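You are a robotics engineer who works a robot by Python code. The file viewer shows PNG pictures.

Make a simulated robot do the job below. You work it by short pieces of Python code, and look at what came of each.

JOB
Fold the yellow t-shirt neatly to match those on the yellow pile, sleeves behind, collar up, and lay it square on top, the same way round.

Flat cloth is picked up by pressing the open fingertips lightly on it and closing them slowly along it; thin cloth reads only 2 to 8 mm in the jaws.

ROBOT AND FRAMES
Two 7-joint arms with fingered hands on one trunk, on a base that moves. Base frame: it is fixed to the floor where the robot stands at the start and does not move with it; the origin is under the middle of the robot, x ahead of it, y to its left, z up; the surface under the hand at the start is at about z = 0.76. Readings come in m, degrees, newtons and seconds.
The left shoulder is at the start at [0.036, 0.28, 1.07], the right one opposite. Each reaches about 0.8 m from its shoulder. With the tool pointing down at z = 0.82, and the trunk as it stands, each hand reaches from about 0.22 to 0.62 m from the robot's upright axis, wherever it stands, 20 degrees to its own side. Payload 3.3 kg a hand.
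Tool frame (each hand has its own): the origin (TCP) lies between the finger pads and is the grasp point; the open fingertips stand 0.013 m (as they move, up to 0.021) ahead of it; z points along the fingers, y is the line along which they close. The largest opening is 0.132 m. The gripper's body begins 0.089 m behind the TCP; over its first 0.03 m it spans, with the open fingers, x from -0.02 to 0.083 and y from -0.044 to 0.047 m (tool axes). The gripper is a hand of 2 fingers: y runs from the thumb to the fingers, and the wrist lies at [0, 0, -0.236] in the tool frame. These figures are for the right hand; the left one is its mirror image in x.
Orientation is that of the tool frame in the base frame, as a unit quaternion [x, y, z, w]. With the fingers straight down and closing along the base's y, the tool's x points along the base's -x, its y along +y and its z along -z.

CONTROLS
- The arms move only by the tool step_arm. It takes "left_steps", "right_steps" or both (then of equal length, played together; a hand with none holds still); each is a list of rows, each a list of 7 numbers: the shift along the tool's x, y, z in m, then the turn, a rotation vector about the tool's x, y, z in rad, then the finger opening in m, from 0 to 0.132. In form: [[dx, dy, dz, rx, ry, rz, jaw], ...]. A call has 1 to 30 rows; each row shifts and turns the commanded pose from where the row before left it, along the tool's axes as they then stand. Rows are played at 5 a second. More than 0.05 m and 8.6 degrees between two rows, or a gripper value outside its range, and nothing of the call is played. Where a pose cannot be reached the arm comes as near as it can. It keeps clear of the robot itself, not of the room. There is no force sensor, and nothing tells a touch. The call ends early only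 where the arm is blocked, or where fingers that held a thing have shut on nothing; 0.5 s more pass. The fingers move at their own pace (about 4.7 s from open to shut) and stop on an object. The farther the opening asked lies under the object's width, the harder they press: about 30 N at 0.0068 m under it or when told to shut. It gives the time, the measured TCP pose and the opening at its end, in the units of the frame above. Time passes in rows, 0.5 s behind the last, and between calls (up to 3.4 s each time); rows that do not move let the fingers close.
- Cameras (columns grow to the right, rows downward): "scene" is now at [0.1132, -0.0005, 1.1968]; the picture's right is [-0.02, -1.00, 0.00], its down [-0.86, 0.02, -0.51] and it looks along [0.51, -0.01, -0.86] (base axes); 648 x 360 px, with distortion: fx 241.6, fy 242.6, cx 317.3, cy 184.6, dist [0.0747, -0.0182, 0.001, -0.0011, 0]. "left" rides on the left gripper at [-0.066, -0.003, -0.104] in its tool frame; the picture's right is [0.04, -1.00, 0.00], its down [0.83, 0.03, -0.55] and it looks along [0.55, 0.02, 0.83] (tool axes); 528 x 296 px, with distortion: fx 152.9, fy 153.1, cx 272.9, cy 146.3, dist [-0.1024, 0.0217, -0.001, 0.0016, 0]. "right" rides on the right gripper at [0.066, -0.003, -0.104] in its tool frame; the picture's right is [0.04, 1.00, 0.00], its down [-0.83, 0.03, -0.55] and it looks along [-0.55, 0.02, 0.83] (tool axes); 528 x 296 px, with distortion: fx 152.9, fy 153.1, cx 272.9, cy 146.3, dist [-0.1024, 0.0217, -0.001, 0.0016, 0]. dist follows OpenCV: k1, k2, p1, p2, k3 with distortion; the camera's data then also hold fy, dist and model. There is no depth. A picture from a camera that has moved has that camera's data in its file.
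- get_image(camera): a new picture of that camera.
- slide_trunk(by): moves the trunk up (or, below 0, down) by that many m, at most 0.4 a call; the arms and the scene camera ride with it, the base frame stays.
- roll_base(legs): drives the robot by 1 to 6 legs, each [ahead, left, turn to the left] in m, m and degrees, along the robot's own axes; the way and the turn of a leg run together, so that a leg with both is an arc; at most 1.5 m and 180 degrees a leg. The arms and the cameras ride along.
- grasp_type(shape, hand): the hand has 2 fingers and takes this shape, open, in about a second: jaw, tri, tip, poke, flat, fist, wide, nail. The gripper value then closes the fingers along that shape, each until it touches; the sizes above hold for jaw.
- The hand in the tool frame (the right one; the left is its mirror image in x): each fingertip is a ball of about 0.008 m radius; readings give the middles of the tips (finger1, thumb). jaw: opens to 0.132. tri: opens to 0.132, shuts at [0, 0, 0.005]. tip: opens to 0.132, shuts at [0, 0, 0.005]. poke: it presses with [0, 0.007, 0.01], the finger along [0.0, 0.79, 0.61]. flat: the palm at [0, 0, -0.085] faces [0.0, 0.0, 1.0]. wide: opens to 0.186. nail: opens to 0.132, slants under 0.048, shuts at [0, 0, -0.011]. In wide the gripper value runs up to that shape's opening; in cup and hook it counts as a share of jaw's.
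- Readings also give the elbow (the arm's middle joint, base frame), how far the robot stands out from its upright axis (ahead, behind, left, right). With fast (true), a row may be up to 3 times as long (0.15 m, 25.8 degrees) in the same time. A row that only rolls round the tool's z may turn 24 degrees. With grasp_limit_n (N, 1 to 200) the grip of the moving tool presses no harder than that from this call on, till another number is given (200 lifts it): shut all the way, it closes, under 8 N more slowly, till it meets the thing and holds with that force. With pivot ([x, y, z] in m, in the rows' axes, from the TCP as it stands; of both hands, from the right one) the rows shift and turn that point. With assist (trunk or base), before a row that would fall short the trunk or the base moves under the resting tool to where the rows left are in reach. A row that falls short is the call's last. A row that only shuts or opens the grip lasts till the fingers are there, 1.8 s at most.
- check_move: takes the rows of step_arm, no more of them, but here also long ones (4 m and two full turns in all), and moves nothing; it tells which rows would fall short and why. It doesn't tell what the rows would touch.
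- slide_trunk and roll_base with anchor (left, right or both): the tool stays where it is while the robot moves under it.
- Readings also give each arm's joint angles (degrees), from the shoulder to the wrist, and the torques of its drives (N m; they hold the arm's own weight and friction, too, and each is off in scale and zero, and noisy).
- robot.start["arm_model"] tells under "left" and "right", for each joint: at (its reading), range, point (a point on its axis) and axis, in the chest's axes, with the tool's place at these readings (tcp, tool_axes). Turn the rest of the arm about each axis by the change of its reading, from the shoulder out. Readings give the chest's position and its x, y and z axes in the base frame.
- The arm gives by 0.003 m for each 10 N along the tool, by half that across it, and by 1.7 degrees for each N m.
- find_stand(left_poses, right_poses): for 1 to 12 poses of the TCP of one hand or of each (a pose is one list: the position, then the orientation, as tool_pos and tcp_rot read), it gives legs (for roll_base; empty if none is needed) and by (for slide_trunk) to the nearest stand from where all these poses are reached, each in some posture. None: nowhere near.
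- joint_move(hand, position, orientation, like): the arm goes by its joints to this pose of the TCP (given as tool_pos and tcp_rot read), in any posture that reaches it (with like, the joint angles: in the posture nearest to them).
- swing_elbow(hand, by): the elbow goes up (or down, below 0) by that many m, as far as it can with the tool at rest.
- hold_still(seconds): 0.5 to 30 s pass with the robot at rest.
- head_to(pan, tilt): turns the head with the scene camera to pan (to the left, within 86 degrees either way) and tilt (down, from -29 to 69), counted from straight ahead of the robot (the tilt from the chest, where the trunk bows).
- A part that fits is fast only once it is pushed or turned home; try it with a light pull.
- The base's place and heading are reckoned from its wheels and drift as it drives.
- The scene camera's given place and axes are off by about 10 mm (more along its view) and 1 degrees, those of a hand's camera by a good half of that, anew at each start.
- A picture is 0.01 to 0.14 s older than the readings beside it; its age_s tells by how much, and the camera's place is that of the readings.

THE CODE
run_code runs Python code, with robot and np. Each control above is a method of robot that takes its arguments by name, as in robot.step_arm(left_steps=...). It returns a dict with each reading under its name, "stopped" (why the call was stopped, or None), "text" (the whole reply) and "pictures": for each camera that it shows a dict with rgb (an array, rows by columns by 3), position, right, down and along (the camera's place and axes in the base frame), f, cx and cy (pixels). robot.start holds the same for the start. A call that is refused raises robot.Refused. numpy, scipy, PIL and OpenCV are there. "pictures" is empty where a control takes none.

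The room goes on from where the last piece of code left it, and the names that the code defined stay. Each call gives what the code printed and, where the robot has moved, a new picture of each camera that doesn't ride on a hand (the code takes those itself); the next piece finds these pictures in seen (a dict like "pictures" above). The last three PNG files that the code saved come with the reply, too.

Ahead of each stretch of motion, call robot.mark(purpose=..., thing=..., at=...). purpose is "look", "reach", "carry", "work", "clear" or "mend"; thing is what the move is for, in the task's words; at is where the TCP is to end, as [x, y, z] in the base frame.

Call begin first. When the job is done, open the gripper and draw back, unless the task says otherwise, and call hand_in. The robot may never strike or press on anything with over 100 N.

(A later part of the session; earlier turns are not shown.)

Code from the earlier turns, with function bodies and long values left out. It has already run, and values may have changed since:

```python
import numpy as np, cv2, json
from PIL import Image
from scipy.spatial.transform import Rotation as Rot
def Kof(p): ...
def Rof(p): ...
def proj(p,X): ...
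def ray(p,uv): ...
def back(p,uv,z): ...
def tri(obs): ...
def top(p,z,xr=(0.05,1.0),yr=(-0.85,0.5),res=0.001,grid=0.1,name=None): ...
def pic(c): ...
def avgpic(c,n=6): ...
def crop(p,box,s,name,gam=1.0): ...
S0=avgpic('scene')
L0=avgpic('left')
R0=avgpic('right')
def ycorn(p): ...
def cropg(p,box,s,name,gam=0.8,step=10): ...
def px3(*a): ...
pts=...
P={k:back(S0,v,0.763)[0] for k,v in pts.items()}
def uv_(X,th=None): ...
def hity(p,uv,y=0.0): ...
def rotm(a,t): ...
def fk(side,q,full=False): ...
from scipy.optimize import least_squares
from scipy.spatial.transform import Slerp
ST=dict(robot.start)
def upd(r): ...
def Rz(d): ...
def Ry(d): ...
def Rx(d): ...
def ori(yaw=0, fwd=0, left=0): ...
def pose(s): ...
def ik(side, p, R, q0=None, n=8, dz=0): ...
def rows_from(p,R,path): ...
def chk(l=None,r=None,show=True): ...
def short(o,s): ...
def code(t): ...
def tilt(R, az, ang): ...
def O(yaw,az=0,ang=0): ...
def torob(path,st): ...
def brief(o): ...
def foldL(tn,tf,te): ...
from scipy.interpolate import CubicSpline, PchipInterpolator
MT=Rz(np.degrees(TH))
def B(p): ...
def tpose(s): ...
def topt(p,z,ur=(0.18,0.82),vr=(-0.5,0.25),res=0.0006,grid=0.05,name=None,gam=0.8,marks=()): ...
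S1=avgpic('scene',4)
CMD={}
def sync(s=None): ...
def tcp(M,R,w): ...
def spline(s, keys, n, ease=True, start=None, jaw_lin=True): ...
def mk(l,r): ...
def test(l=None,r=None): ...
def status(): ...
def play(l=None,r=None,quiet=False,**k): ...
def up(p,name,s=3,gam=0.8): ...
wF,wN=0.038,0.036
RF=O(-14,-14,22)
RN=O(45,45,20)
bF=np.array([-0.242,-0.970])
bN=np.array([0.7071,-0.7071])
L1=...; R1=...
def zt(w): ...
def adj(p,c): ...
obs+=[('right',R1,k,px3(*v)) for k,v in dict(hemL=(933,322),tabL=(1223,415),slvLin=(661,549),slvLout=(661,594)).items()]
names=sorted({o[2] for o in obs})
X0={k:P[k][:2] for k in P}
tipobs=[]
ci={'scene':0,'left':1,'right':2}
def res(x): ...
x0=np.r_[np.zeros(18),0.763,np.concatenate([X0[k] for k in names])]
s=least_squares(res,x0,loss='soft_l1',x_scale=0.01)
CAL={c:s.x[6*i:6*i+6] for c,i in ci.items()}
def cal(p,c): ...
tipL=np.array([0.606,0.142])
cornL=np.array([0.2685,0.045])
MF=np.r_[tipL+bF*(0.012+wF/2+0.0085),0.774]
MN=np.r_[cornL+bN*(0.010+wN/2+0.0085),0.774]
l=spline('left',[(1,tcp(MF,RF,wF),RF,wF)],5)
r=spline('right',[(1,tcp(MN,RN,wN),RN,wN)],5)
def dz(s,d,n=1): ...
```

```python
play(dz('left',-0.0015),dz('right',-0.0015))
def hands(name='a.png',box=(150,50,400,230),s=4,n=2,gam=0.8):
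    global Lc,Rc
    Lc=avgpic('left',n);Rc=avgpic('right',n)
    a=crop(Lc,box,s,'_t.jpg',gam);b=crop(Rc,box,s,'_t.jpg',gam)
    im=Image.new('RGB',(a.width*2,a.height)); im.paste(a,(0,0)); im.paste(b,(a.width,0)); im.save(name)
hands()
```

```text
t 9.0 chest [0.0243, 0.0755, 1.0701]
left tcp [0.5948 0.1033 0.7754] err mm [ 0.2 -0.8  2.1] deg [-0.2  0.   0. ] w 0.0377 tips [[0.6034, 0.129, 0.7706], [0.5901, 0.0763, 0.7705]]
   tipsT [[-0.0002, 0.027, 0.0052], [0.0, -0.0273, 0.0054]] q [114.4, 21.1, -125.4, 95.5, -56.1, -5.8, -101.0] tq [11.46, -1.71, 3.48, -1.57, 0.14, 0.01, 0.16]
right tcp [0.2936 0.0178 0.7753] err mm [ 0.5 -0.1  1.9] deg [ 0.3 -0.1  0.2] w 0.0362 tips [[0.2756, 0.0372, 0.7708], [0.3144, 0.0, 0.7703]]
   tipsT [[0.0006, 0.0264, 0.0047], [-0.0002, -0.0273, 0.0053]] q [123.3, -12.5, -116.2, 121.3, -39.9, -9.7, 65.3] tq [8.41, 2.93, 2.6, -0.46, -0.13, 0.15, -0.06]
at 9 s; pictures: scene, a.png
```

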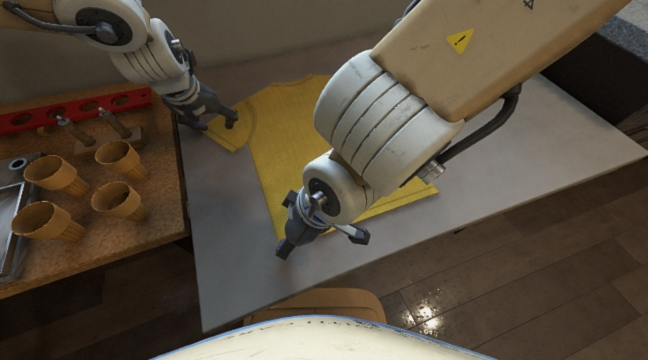

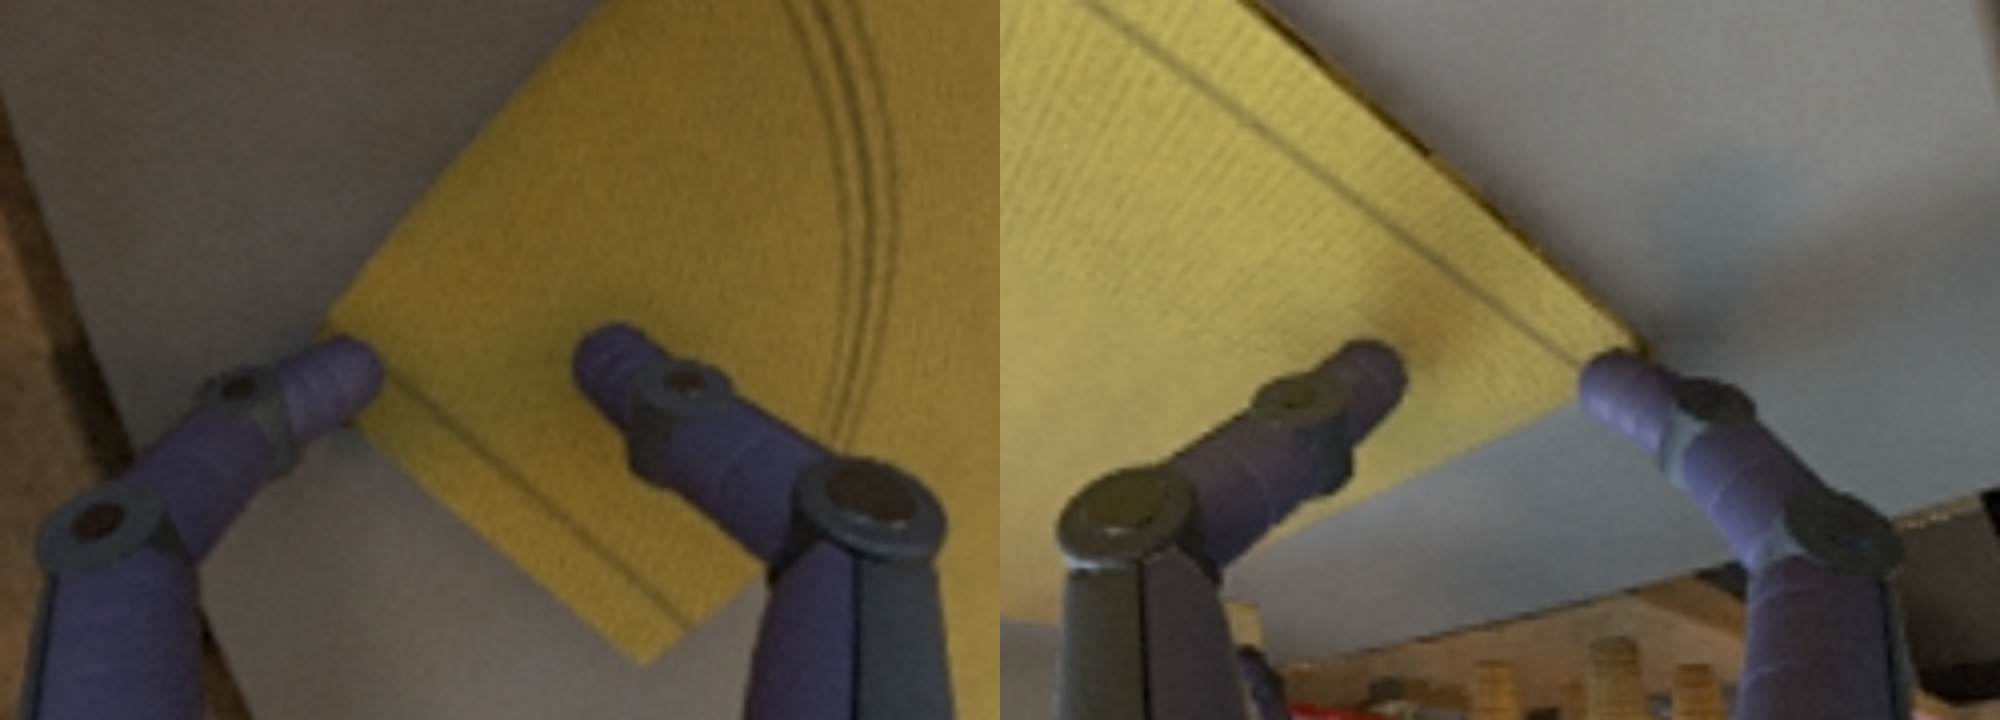

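```python
def pinch(s,b,n=10,frac=1.0,wend=0.0,hold=2,dzz=0.0):
    p,R,w=CMD[s]; out=[]
    for i in range(1,n+1):
        wi=w+(wend-w)*i/n; sh=min(w-wi,w-0.004)/2*frac
        out.append((p+np.r_[np.array(b)*sh,dzz*i/n],R,max(wi,0)))
    return out+[out[-1]]*hold
robot.mark(purpose='work',thing='pinch left sleeve and hem corner of the yellow t-shirt',at=B(CMD['left'][0]+np.r_[bF*0.017,0]).tolist())
play(pinch('left',bF,9),pinch('right',bN,9))
hands()
```

```text
t 11.8 chest [0.0246, 0.0755, 1.07]
left tcp [0.59   0.0873 0.7737] err mm [-0.4 -0.4  0.4] deg [-0.2  0.  -0.1] w 0.0113 tips [[0.5919, 0.0928, 0.7722], [0.5888, 0.0786, 0.7722]]
   tipsT [[0.0001, 0.0058, 0.0016], [-0.0003, -0.0087, 0.0018]] q [113.7, 18.3, -124.5, 94.0, -56.8, -5.5, -99.5] tq [12.89, -0.68, 4.13, -1.86, 0.07, -0.12, 0.13]
right tcp [0.3044 0.0063 0.7737] err mm [ 0.  -0.4  0.3] deg [ 0.3 -0.   0.3] w 0.0058 tips [[0.3024, 0.0081, 0.7723], [0.3088, 0.0025, 0.7721]]
   tipsT [[0.0006, 0.0027, 0.0013], [0.0001, -0.0058, 0.0016]] q [122.5, -10.1, -117.7, 120.4, -39.1, -8.9, 61.7] tq [9.73, 3.14, 3.03, -1.18, -0.22, -0.19, -0.08]
at 12 s; pictures: scene, a.png
```

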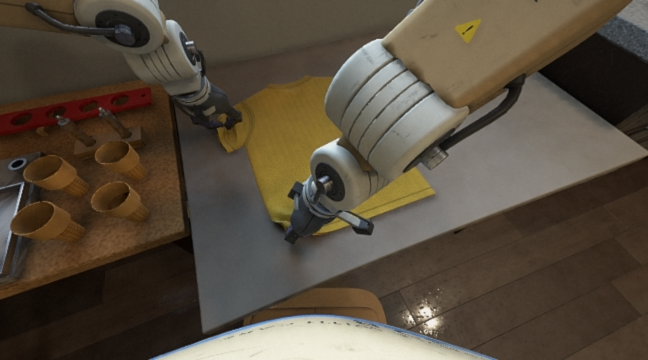

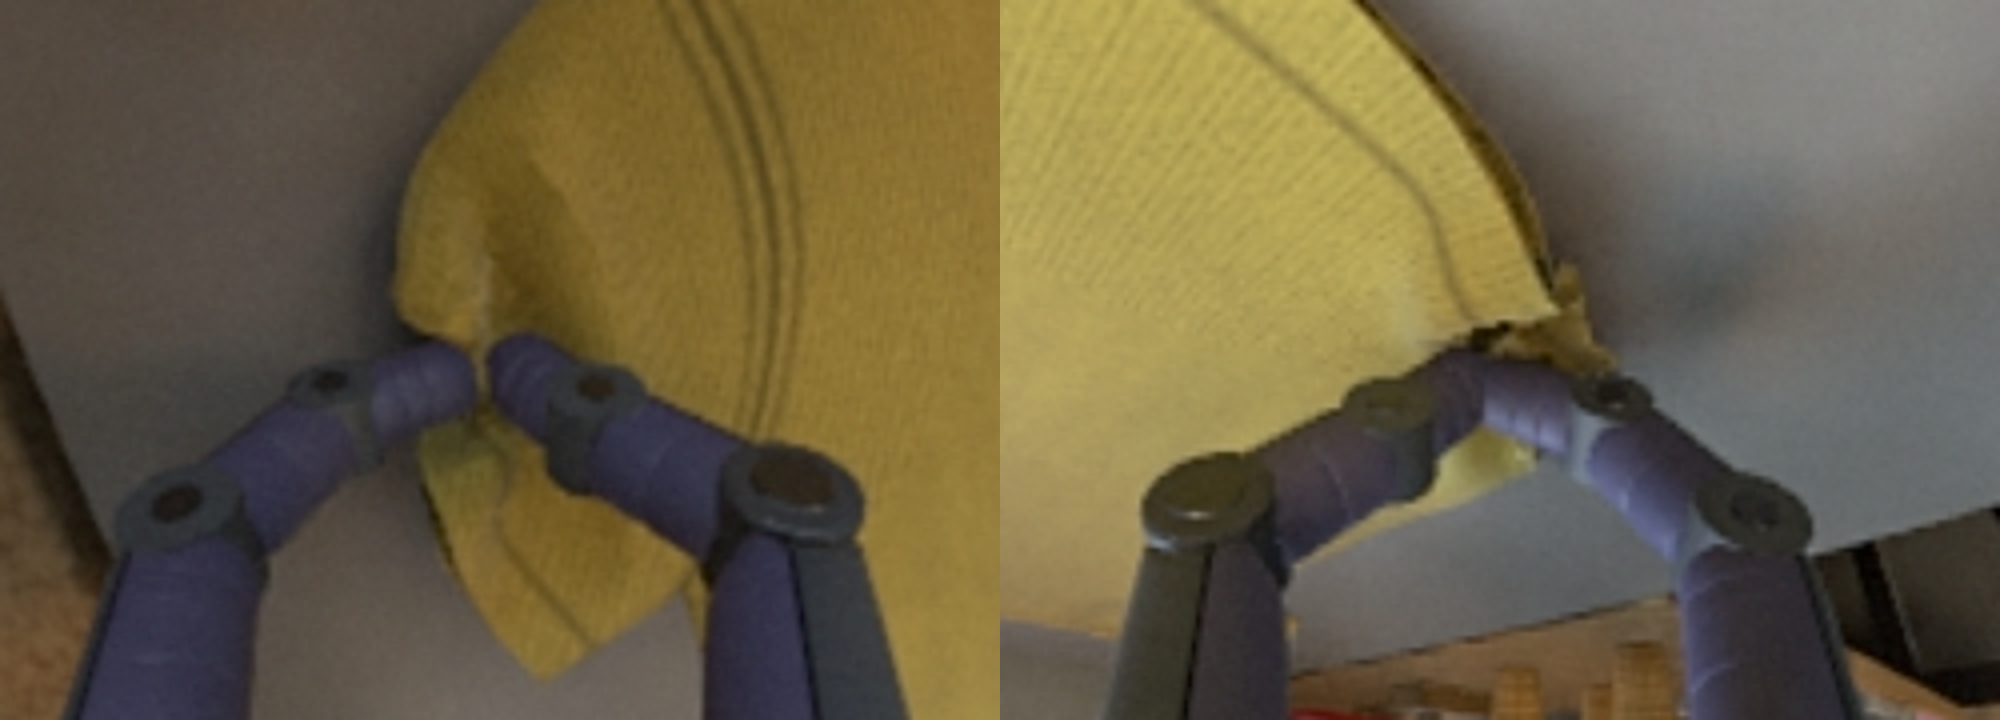

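```python
Rc=avgpic('right',6); Lc=avgpic('left',6); Sc=avgpic('scene',4)
crop(Rc,(220,40,340,190),8,'a.png',0.8); crop(Lc,(210,50,340,230),7,'b.png',0.7); crop(Sc,(190,70,450,270),6,'c.png',0.7)
o=robot.get_image(camera='scene'); print(o['text'][:600])
```

```text
taken
at 12 s; pictures: a.png, b.png, c.png
```

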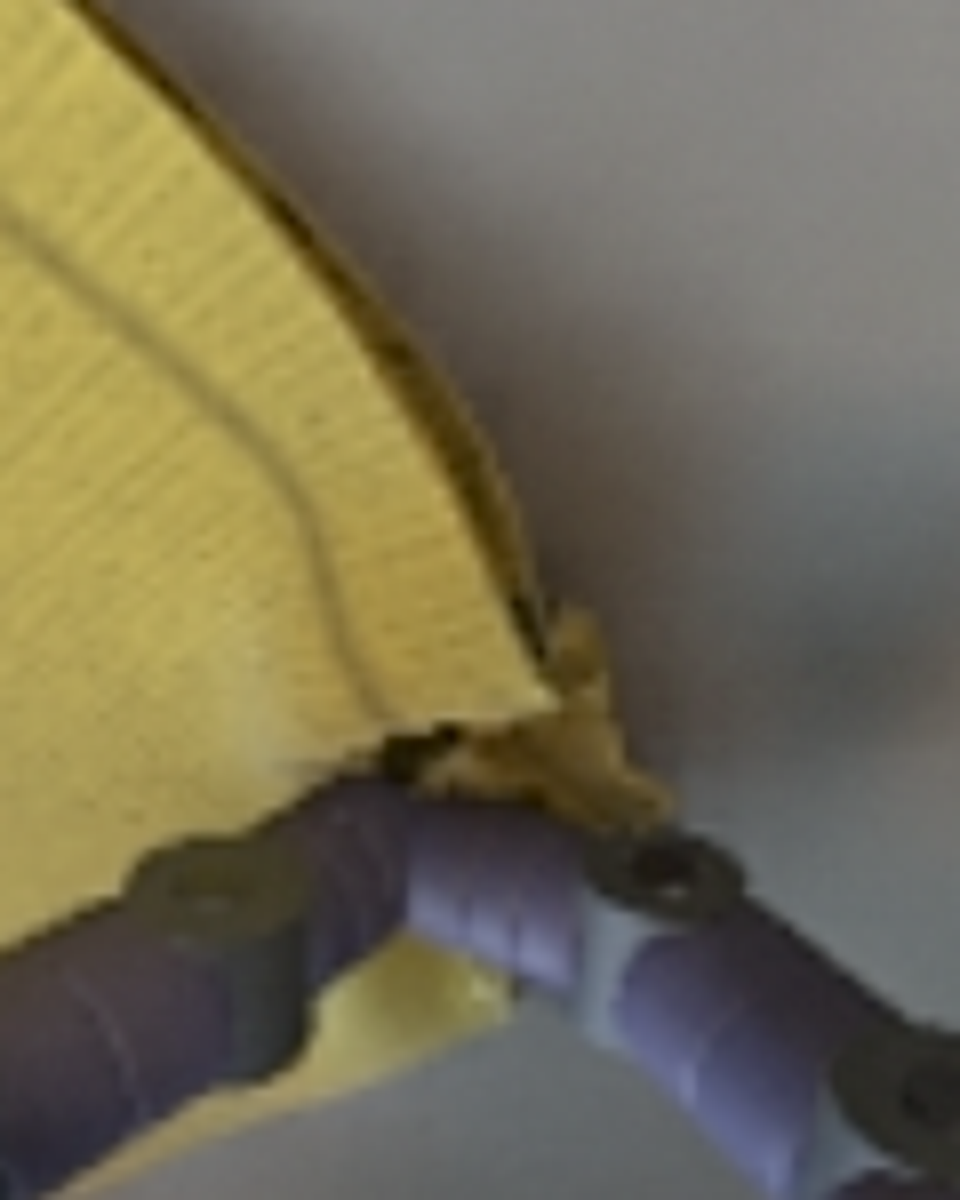

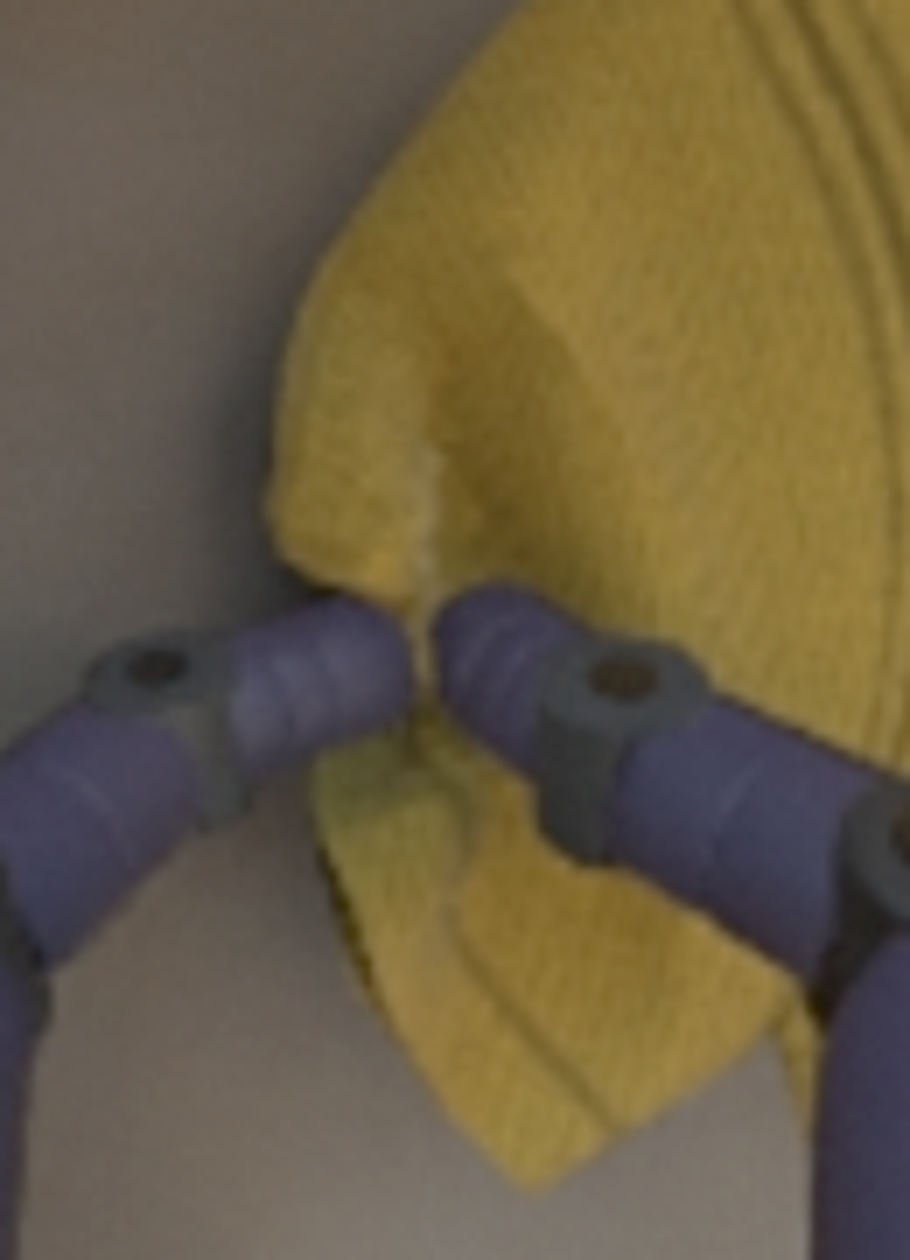

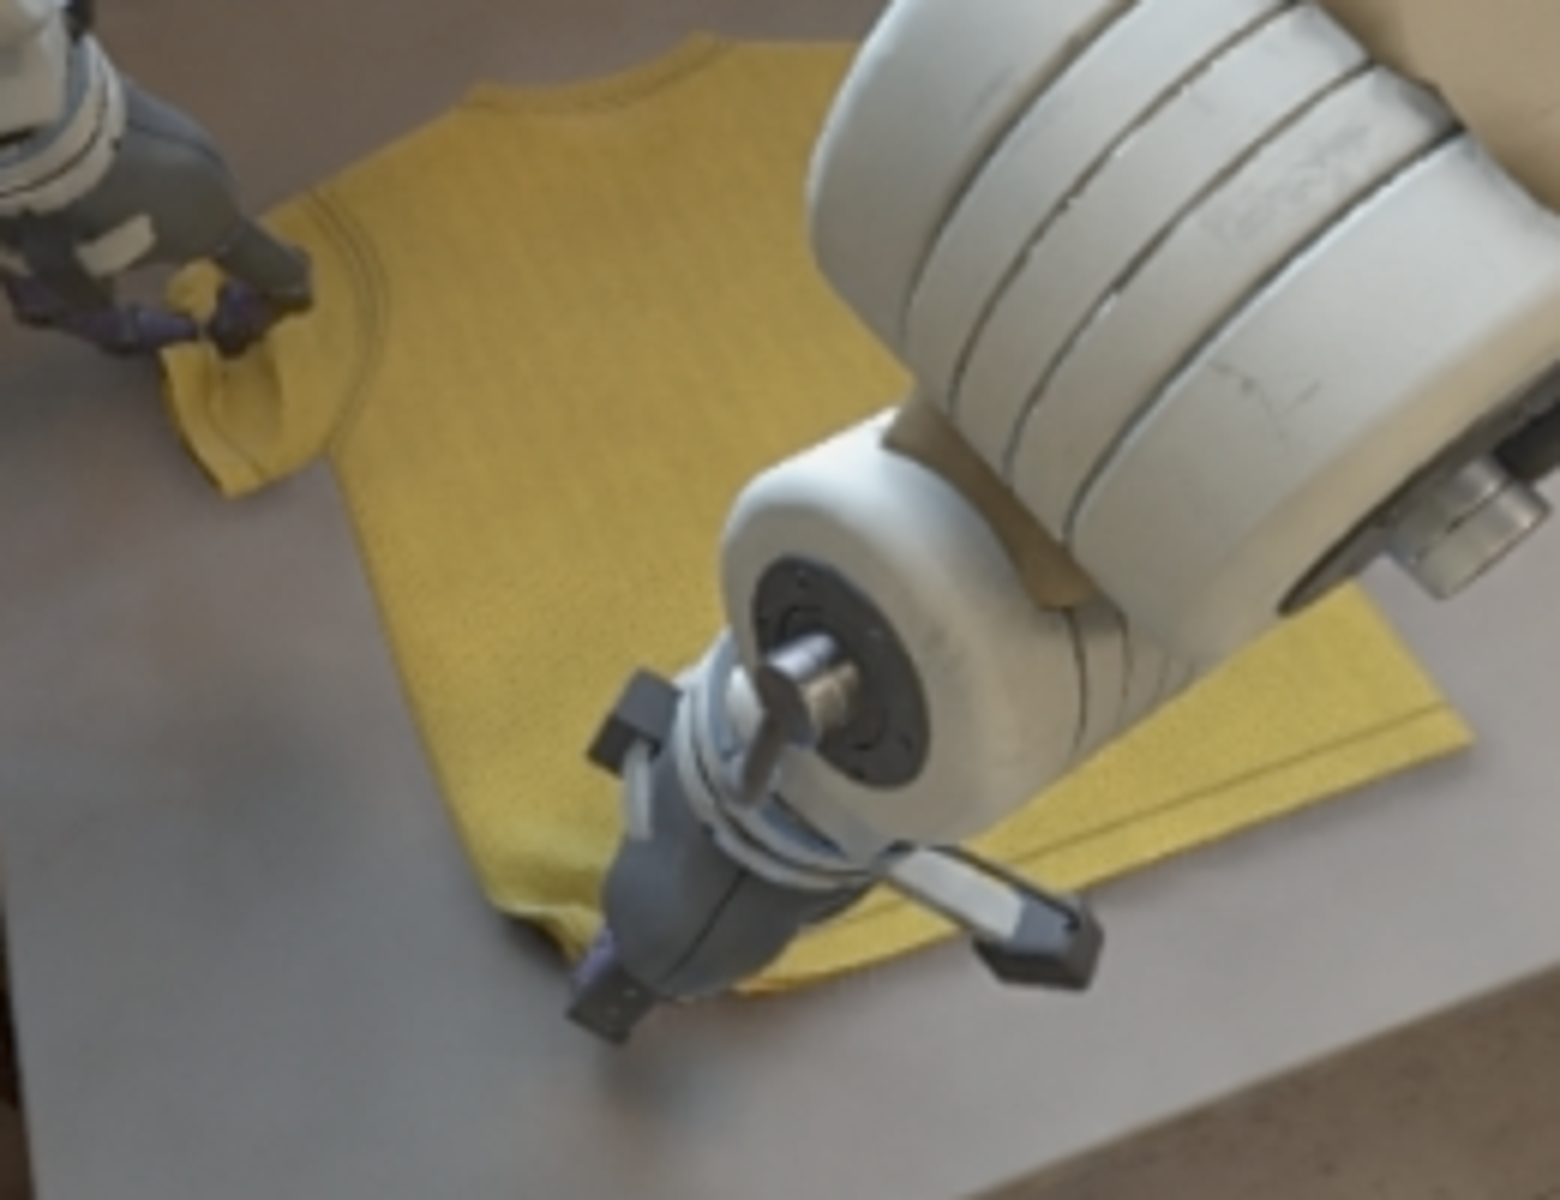

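```python
def zt(w): return 0.0052 if w>0.012 else 0.0016
pf=CMD['left'][0].copy(); pn=CMD['right'][0].copy(); print(pf,pn)
VF=-0.031
def arcpt(u,v0,v1,z0,z1,h,a):
    a=np.radians(a); c=(v0+v1)/2; r=(v0-v1)/2
    return np.array([u,c+r*np.cos(a),z0+(z1-z0)*a/np.pi+h*np.sin(a)])
def slerp(R0,R1,t): return Slerp([0,1],Rot.from_matrix([R0,R1]))(t).as_matrix()
RFe=O(-10,-27,40); RNe=O(-45,0,0)
def foldpath(a):
    t=a/180
    f=(arcpt(pf[0]+0.002*t,pf[1],-0.134,pf[2],0.781,0.088,a),slerp(RF,RFe,t),0.0)
    n=(arcpt(pn[0],pn[1],-0.055,pn[2],0.781,0.027,a),O(45-90*t,45,20*(1-t)),0.0)
    return f,n
A=[6,14,24,35,46,57,68,79,90,100,109,116]
l=[foldpath(a)[0] for a in A]; r=[foldpath(a)[1] for a in A]
A2=[124,134,144,154,163,170,176,180]
l2=[foldpath(a)[0] for a in A2]; r2=[foldpath(a)[1] for a in A2]
sw=[(l2[-1][0]+[0.012,-0.06,-0.002],O(-12,-30,45),0.015)]; sw2=[(r2[-1][0]+[-0.04,-0.04,-0.002],RNe,0.015)]
if test(l+l2+sw,r+r2+sw2):
    robot.mark(purpose='work',thing='fold the left side of the yellow t-shirt in',at=B(l2[-1][0]).tolist())
    play(l,r)
    def look(sbox=(150,40,480,280)):
        global Sc,Lc,Rc
        Sc=avgpic('scene',3);Lc=avgpic('left',3);Rc=avgpic('right',3)
        up(Lc,'a.png');up(Rc,'b.png');crop(Sc,sbox,5,'c.png',0.7)
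    look()
```

```text
[0.59043691 0.08766625 0.77332136] [0.30436516 0.00661966 0.7733864 ]
left_steps 21 max step 0.0612 5.5
right_steps 21 max step 0.0566 5.6
['every row is in reach']
STOPPED stopped in row 7 (right hand): the held thing left the tool; the commanded pose is now the measured one
clock: 13.7
left_tool_pos: [0.5472, 0.2239, 0.8548]
left_tcp_rot: [-0.062, 0.968, -0.02, 0.241]
left_grip_width: 0.0113
left_shape: jaw
left_fingertips: [[0.0001, 0.0058, 0.0016], [-0.0003, -0.0087, 0.0018]]
left_joint angles: [120.6, 12.3, -117.9, 91.5, -61.3, -2.5, -93.7]
left_joint torques: [13.45, 0.24, 3.83, -2.9, 0.17, -0.41, 0.14]
left_elbow: [0.306, 0.393, 1.187]
right_tool_pos: [0.2903, 0.0932, 0.7996]
right_tcp_rot: [-0.282, 0.953, 0.084, 0.074]
right_grip_width: 0.0
right_shape: jaw
right_fingertips: [[0.0002, 0.0046, 0.0044], [0.0004, -0.008, 0.0049]]
right_joint angles: [125.1, -8.3, -112.3, 116.3, -46.5, 5.0, 92.1]
right_joint torques: [10.53, 2.97, 4.43, -1.72, 0.09, -0.29, -0.12]
right_elbow: [0.29, -0.137, 1.206]
left joints allow a turn about the tool's z of: [90.0, -270.0]
right joints allow a turn about the tool's z of: [80.0, -110.0]
trunk travel left (down, up): [-0.353, 0.408]
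robot x, y, heading: [0.0043, 0.0752, 0.3]
stands out: [0.56, 0.28, 0.39, 0.34]
chest position: [0.0249, 0.0752, 1.0706]
chest axes: [[0.9969, 0.0012, -0.0793], [-0.0013, 1.0, -0.0007], [0.0793, 0.0008, 0.9969]]
head pan, tilt: [-1.2, 59.0]
stopped in row 7 (right hand): the held thing left the tool; the commanded pose is now the measured one
t 13.7 chest [0.0249, 0.0752, 1.0706]
left tcp [0.5907 0.0243 0.8548] err mm [-1.  96.  -2.6] deg [ 4.1  4.1 -0.5] w 0.0113 tips [[0.5927, 0.0296, 0.8529], [0.5898, 0.0155, 0.8539]]
   tipsT [[0.0001, 0.0058, 0.0016], [-0.0003, -0.0087, 0.0018]] q [120.6, 12.3, -117.9, 91.5, -61.3, -2.5, -93.7] tq [13.45, 0.24, 3.83, -2.9, 0.17, -0.41, 0.14]
right tcp [ 0.3047 -0.0112  0.7996] err mm [ 0.3 26.5 -3. ] deg [ 0.8 -7.2 25.7] w 0.0 tips [[0.3041, -0.0061, 0.7958], [0.307, -0.0182, 0.7938]]
   tipsT [[0.0002, 0.0046, 0.0044], [0.0004, -0.008, 0.0049]] q [125.1, -8.3, -112.3, 116.3, -46.5, 5.0, 92.1] tq [10.53, 2.97, 4.43, -1.72, 0.09, -0.29, -0.12]
at 14 s; pictures: scene, a.png, b.png, c.png
```

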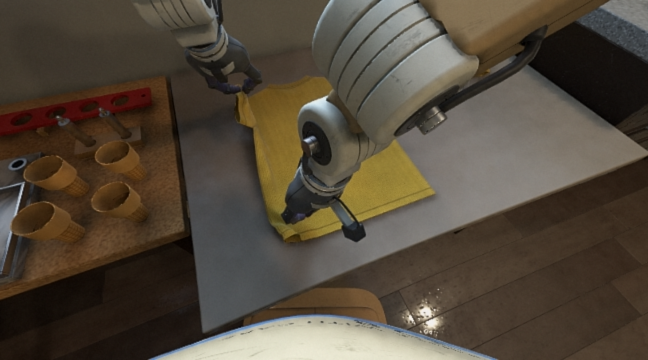

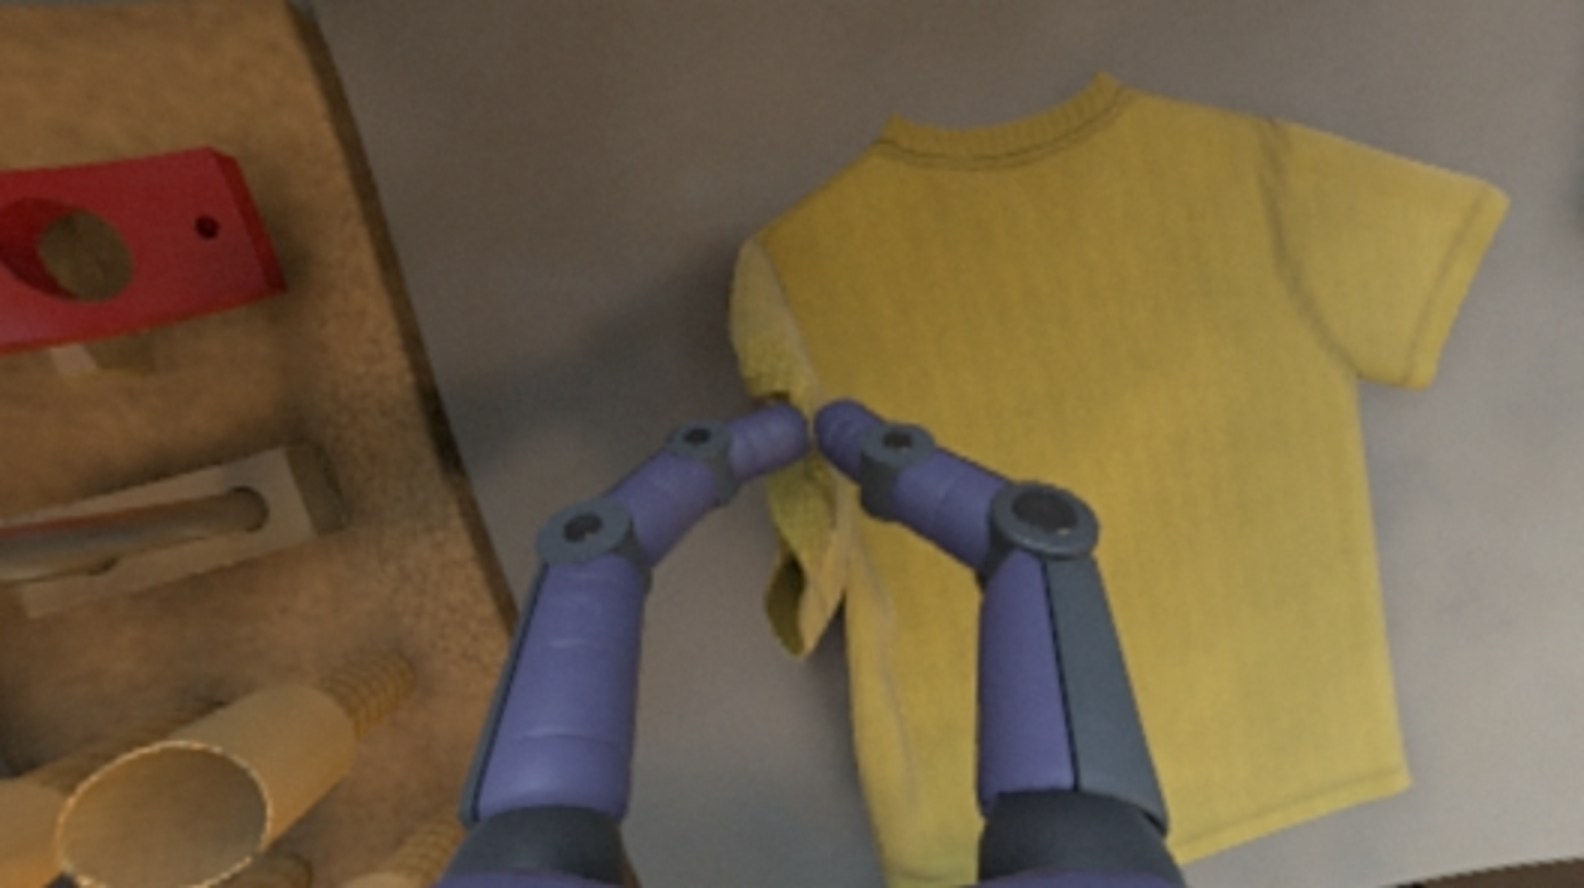

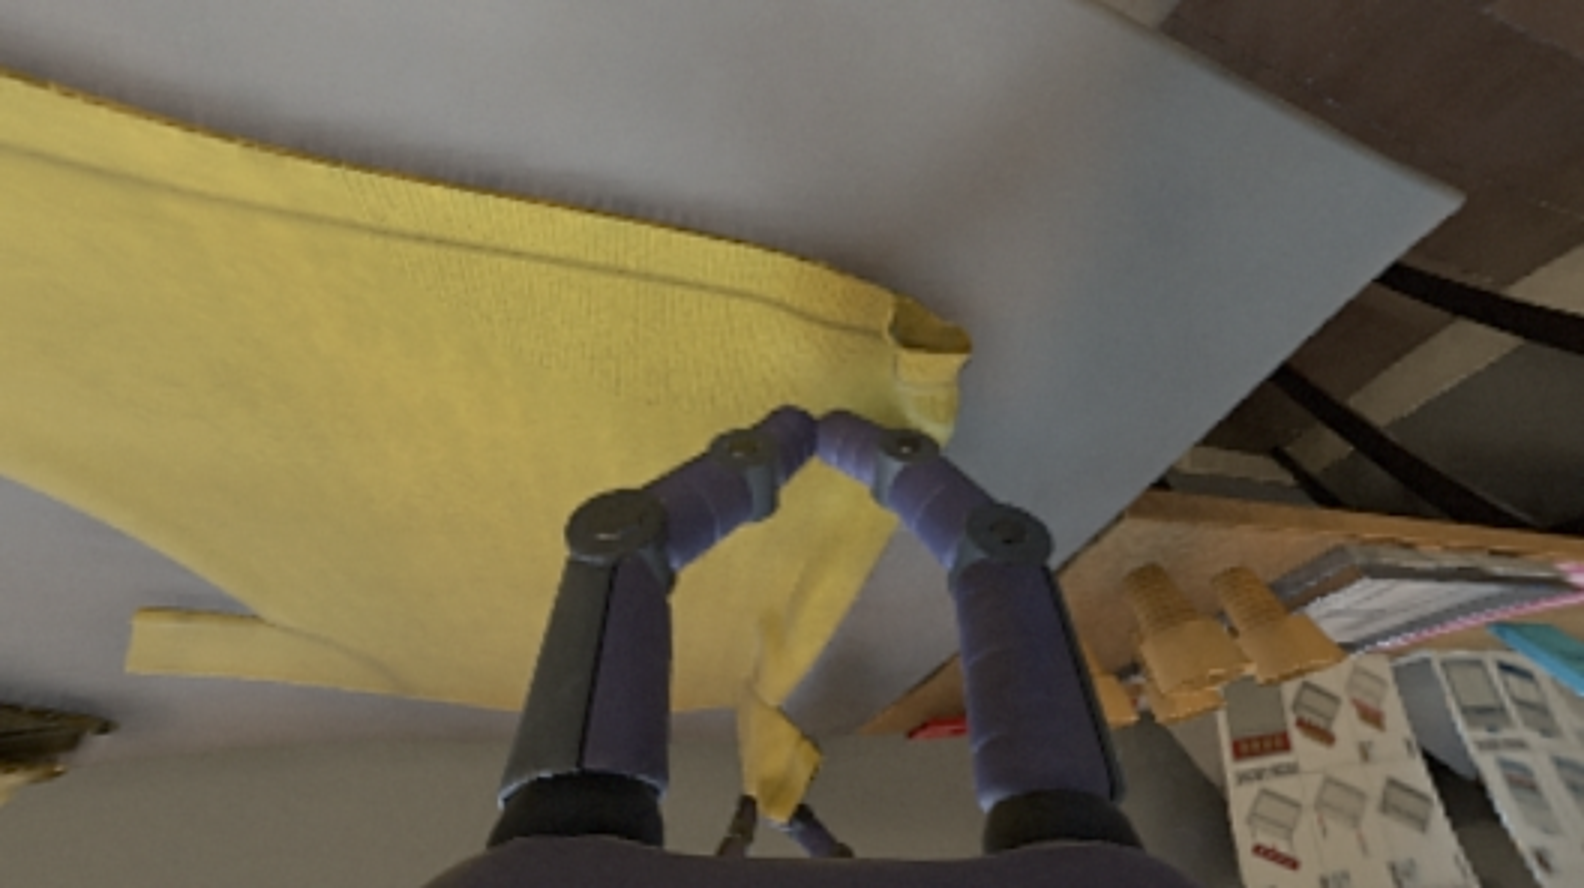

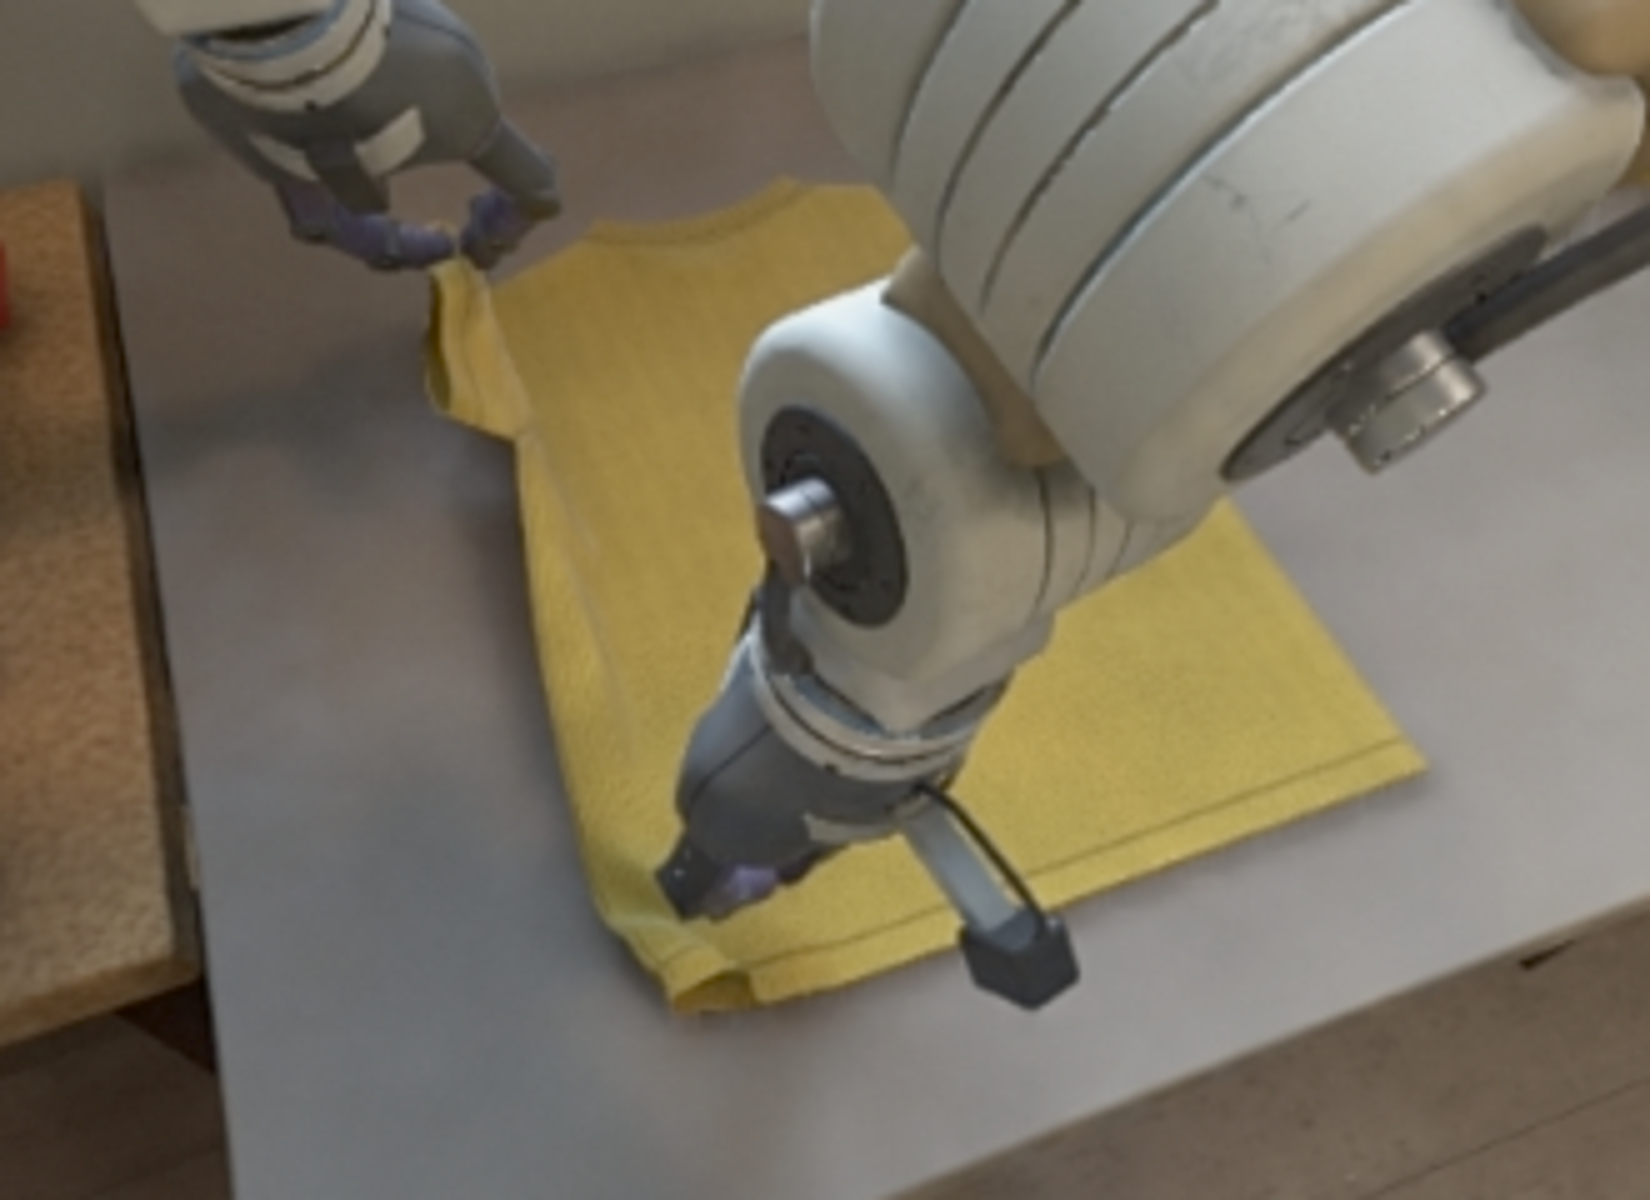

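```python
sync(); CMD['left']=(CMD['left'][0],CMD['left'][1],0.0); CMD['right']=(CMD['right'][0],CMD['right'][1],0.0)
Rc=avgpic('right',6);Sc=avgpic('scene',6)
cropg(Rc,(260,70,350,200),9,'a.png',0.9); cropg(Sc,(255,195,325,255),16,'b.png',0.8)
topt(cal(Sc,'scene'),0.765,ur=(0.22,0.74),vr=(-0.32,0.14),res=0.0005,name='c.png',grid=0.02)
```

```text
at 14 s; pictures: a.png, b.png, c.png
```

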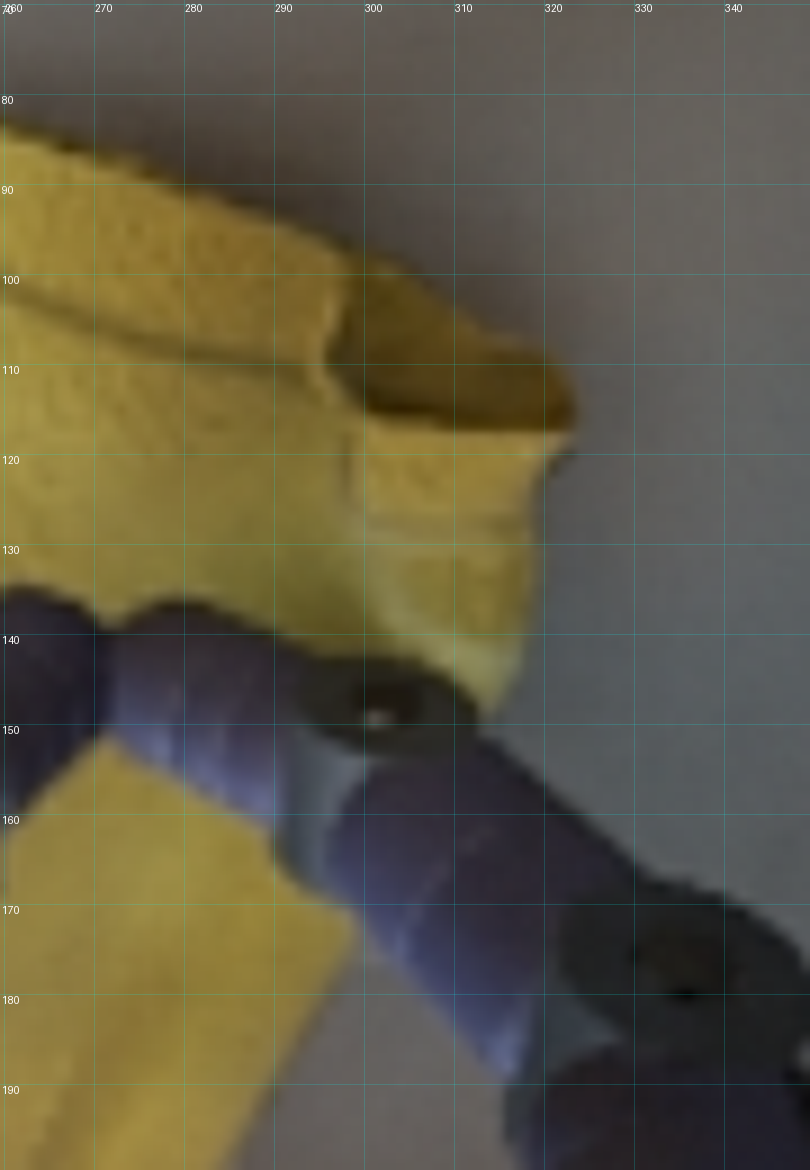

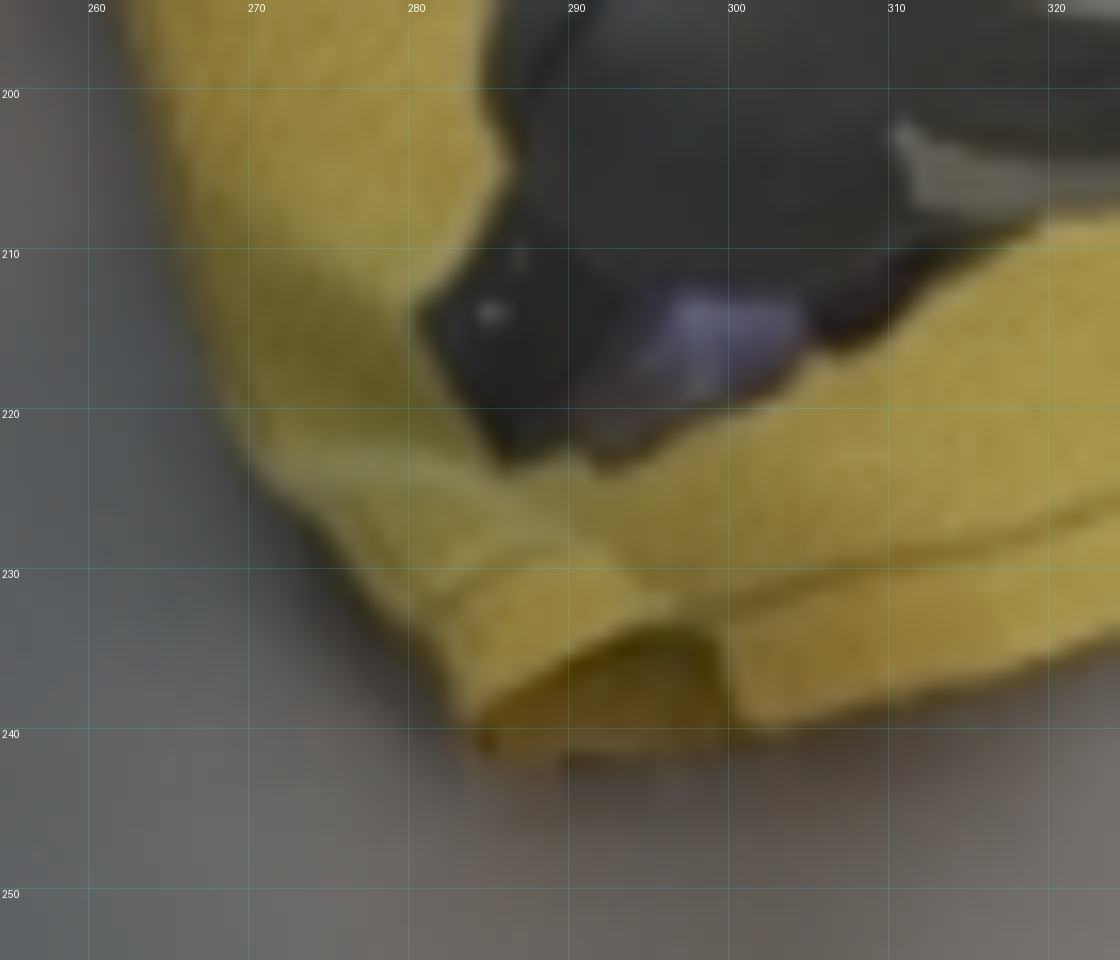

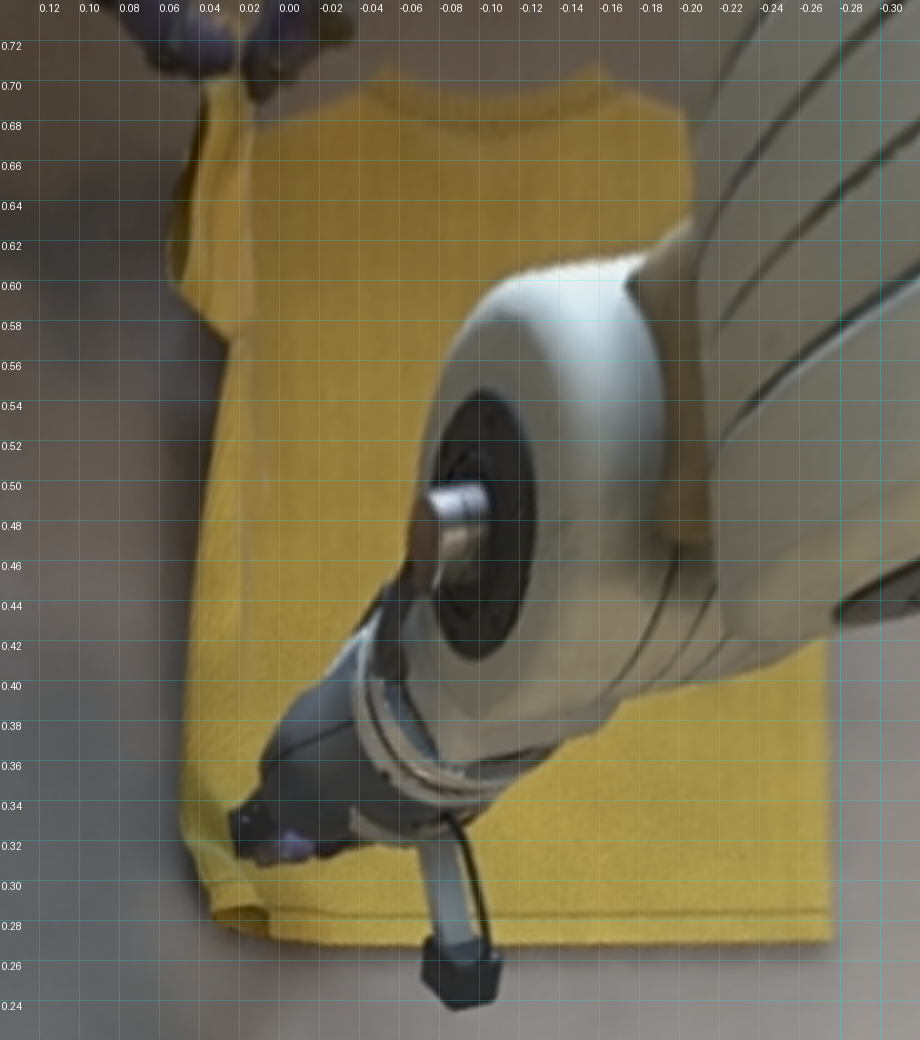

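```python
Sk,Rk,Lk=cal(Sc,'scene'),cal(Rc,'right'),cal(Lc,'left')
for nm,o in {'corner':[(Sk,(284.3,239.3)),(Rk,(323,117.3))],'pufftop':[(Sk,(295,233.5)),(Rk,(301,115.5))],'puffbase':[(Sk,(301.5,240)),(Rk,(298,97.5))],'stitch':[(Sk,(281,233.5)),(Rk,(319,127.5))],
             'kink':[(Sk,(271,224)),(Rk,(315,147))],
             'pit':[(Sk,(150+517/5-.5,40+440/5-.5)),(Lk,px3(845,595))],'slvin':[(Sk,(150+437/5-.5,40+412/5-.5)),(Lk,px3(803,658))],
             'hemR':[(Sk,(150+1430/5-.5,40+770/5-.5)),(Lk,px3(1410,786))]}.items():
    X,res=tri(o); print(nm,(MT.T@X).round(4),np.round(res,4))
print([ (MT.T@back(Lk,px3(*q),0.763)[0]).round(4) for q in [(893,114),(1103,70),(1509,200),(1428,388),(1410,786)]])
Sp=cal(S0,'scene');Rp=cal(R0,'right');Sq=cal(S1,'scene')
for nm,o in {'farfold':[(Sp,(431,26)),(Rp,(207,203))],'farsh':[(Sp,(373,38.5)),(Rp,(247.3,196.3))],'nk1':[(Sp,(385.5,72.5)),(Rp,(239.5,167.3))],'nk2':[(Sp,(369.5,50.5)),(Rp,(250,187))],'pink':[(Sp,(419.6,50)),(Rp,(214.7,184.7))]}.items():
    X,res=tri(o); print(nm,(MT.T@X).round(4),np.round(res,4))
for z in (0.785,0.79,0.795,0.80):
    print(z,[(MT.T@back(Sp,q,z)[0]).round(3)[:2].tolist() for q in [(373,38.5),(431,26),(465.5,58.5),(402,77),(369.5,50.5),(385.5,72.5)]])
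```

```text
corner [0.2807 0.0332 0.7751] [0. 0.]
pufftop [0.2843 0.0125 0.7738] [0.0002 0.0002]
puffbase [0.2706 0.0051 0.7689] [0.0002 0.0002]
stitch [0.2931 0.0358 0.7742] [0.0001 0.0001]
kink [0.3196 0.0471 0.771 ] [0.0015 0.0015]
pit [0.5243 0.0259 0.8087] [0.0012 0.0012]
slvin [0.5204 0.0482 0.8365] [0.0028 0.0028]
hemR [ 0.2688 -0.276   0.7647] [0.0003 0.0003]
[array([ 0.7133, -0.0527,  0.763 ]), array([ 0.7138, -0.16  ,  0.763 ]), array([ 0.6015, -0.369 ,  0.763 ]), array([ 0.5128, -0.3184,  0.763 ]), array([ 0.2659, -0.2789,  0.763 ])]
farfold [ 0.7196 -0.6413  0.7911] [0.0009 0.0009]
farsh [ 0.7275 -0.4528  0.7902] [0.0011 0.0011]
nk1 [ 0.5769 -0.4147  0.7905] [0.0034 0.0034]
nk2 [ 0.6843 -0.4221  0.786 ] [0.0023 0.0023]
pink [ 0.6258 -0.544   0.7933] [0.002 0.002]
0.785 [[0.737, -0.458], [0.73, -0.65], [0.558, -0.644], [0.554, -0.448], [0.688, -0.422], [0.586, -0.418]]
0.79 [[0.729, -0.453], [0.722, -0.642], [0.552, -0.637], [0.549, -0.443], [0.681, -0.417], [0.58, -0.413]]
0.795 [[0.721, -0.447], [0.714, -0.635], [0.547, -0.629], [0.543, -0.438], [0.674, -0.412], [0.574, -0.408]]
0.8 [[0.713, -0.442], [0.706, -0.627], [0.541, -0.622], [0.537, -0.433], [0.666, -0.408], [0.568, -0.404]]
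at 14 s; pictures: none, as the robot has not moved
```

```python
def roll_y(R,deg):
    # tip the tool about its own x so that one fingertip stands lower than the other
    return R@Rx(deg)
wN=0.04; RN2=O(20,20,18); RN2=roll_y(RN2,1.5); print(RN2[:,1])
bN2=np.array([np.sin(np.radians(20)),-np.cos(np.radians(20))])
MN=np.array([0.291,0.030,0.7700])
r=spline('right',[(0.62,tcp(MN+[0,0,0.024],RN2,wN),RN2,wN),(1,tcp(MN,RN2,wN),RN2,wN)],12)
if test(None,r):
    robot.mark(purpose='mend',thing='left hem corner of the yellow t-shirt',at=B(r[-1][0]).tolist())
    play(None,r,grasp_limit_n=10); hands()
```

```text
[-0.33430165  0.94213725 -0.02489576]
right_steps 12 max step 0.0084 2.1
["right hand would fall short: row 6 (row 6: the arm would meet the robot's body; short by 0.005 m and 2.0 degrees; the last pose is in reach with the trunk moved by 0.1 m; with assist the robot looks for a place from which the rows are in reach)"]
at 14 s; pictures: scene
```

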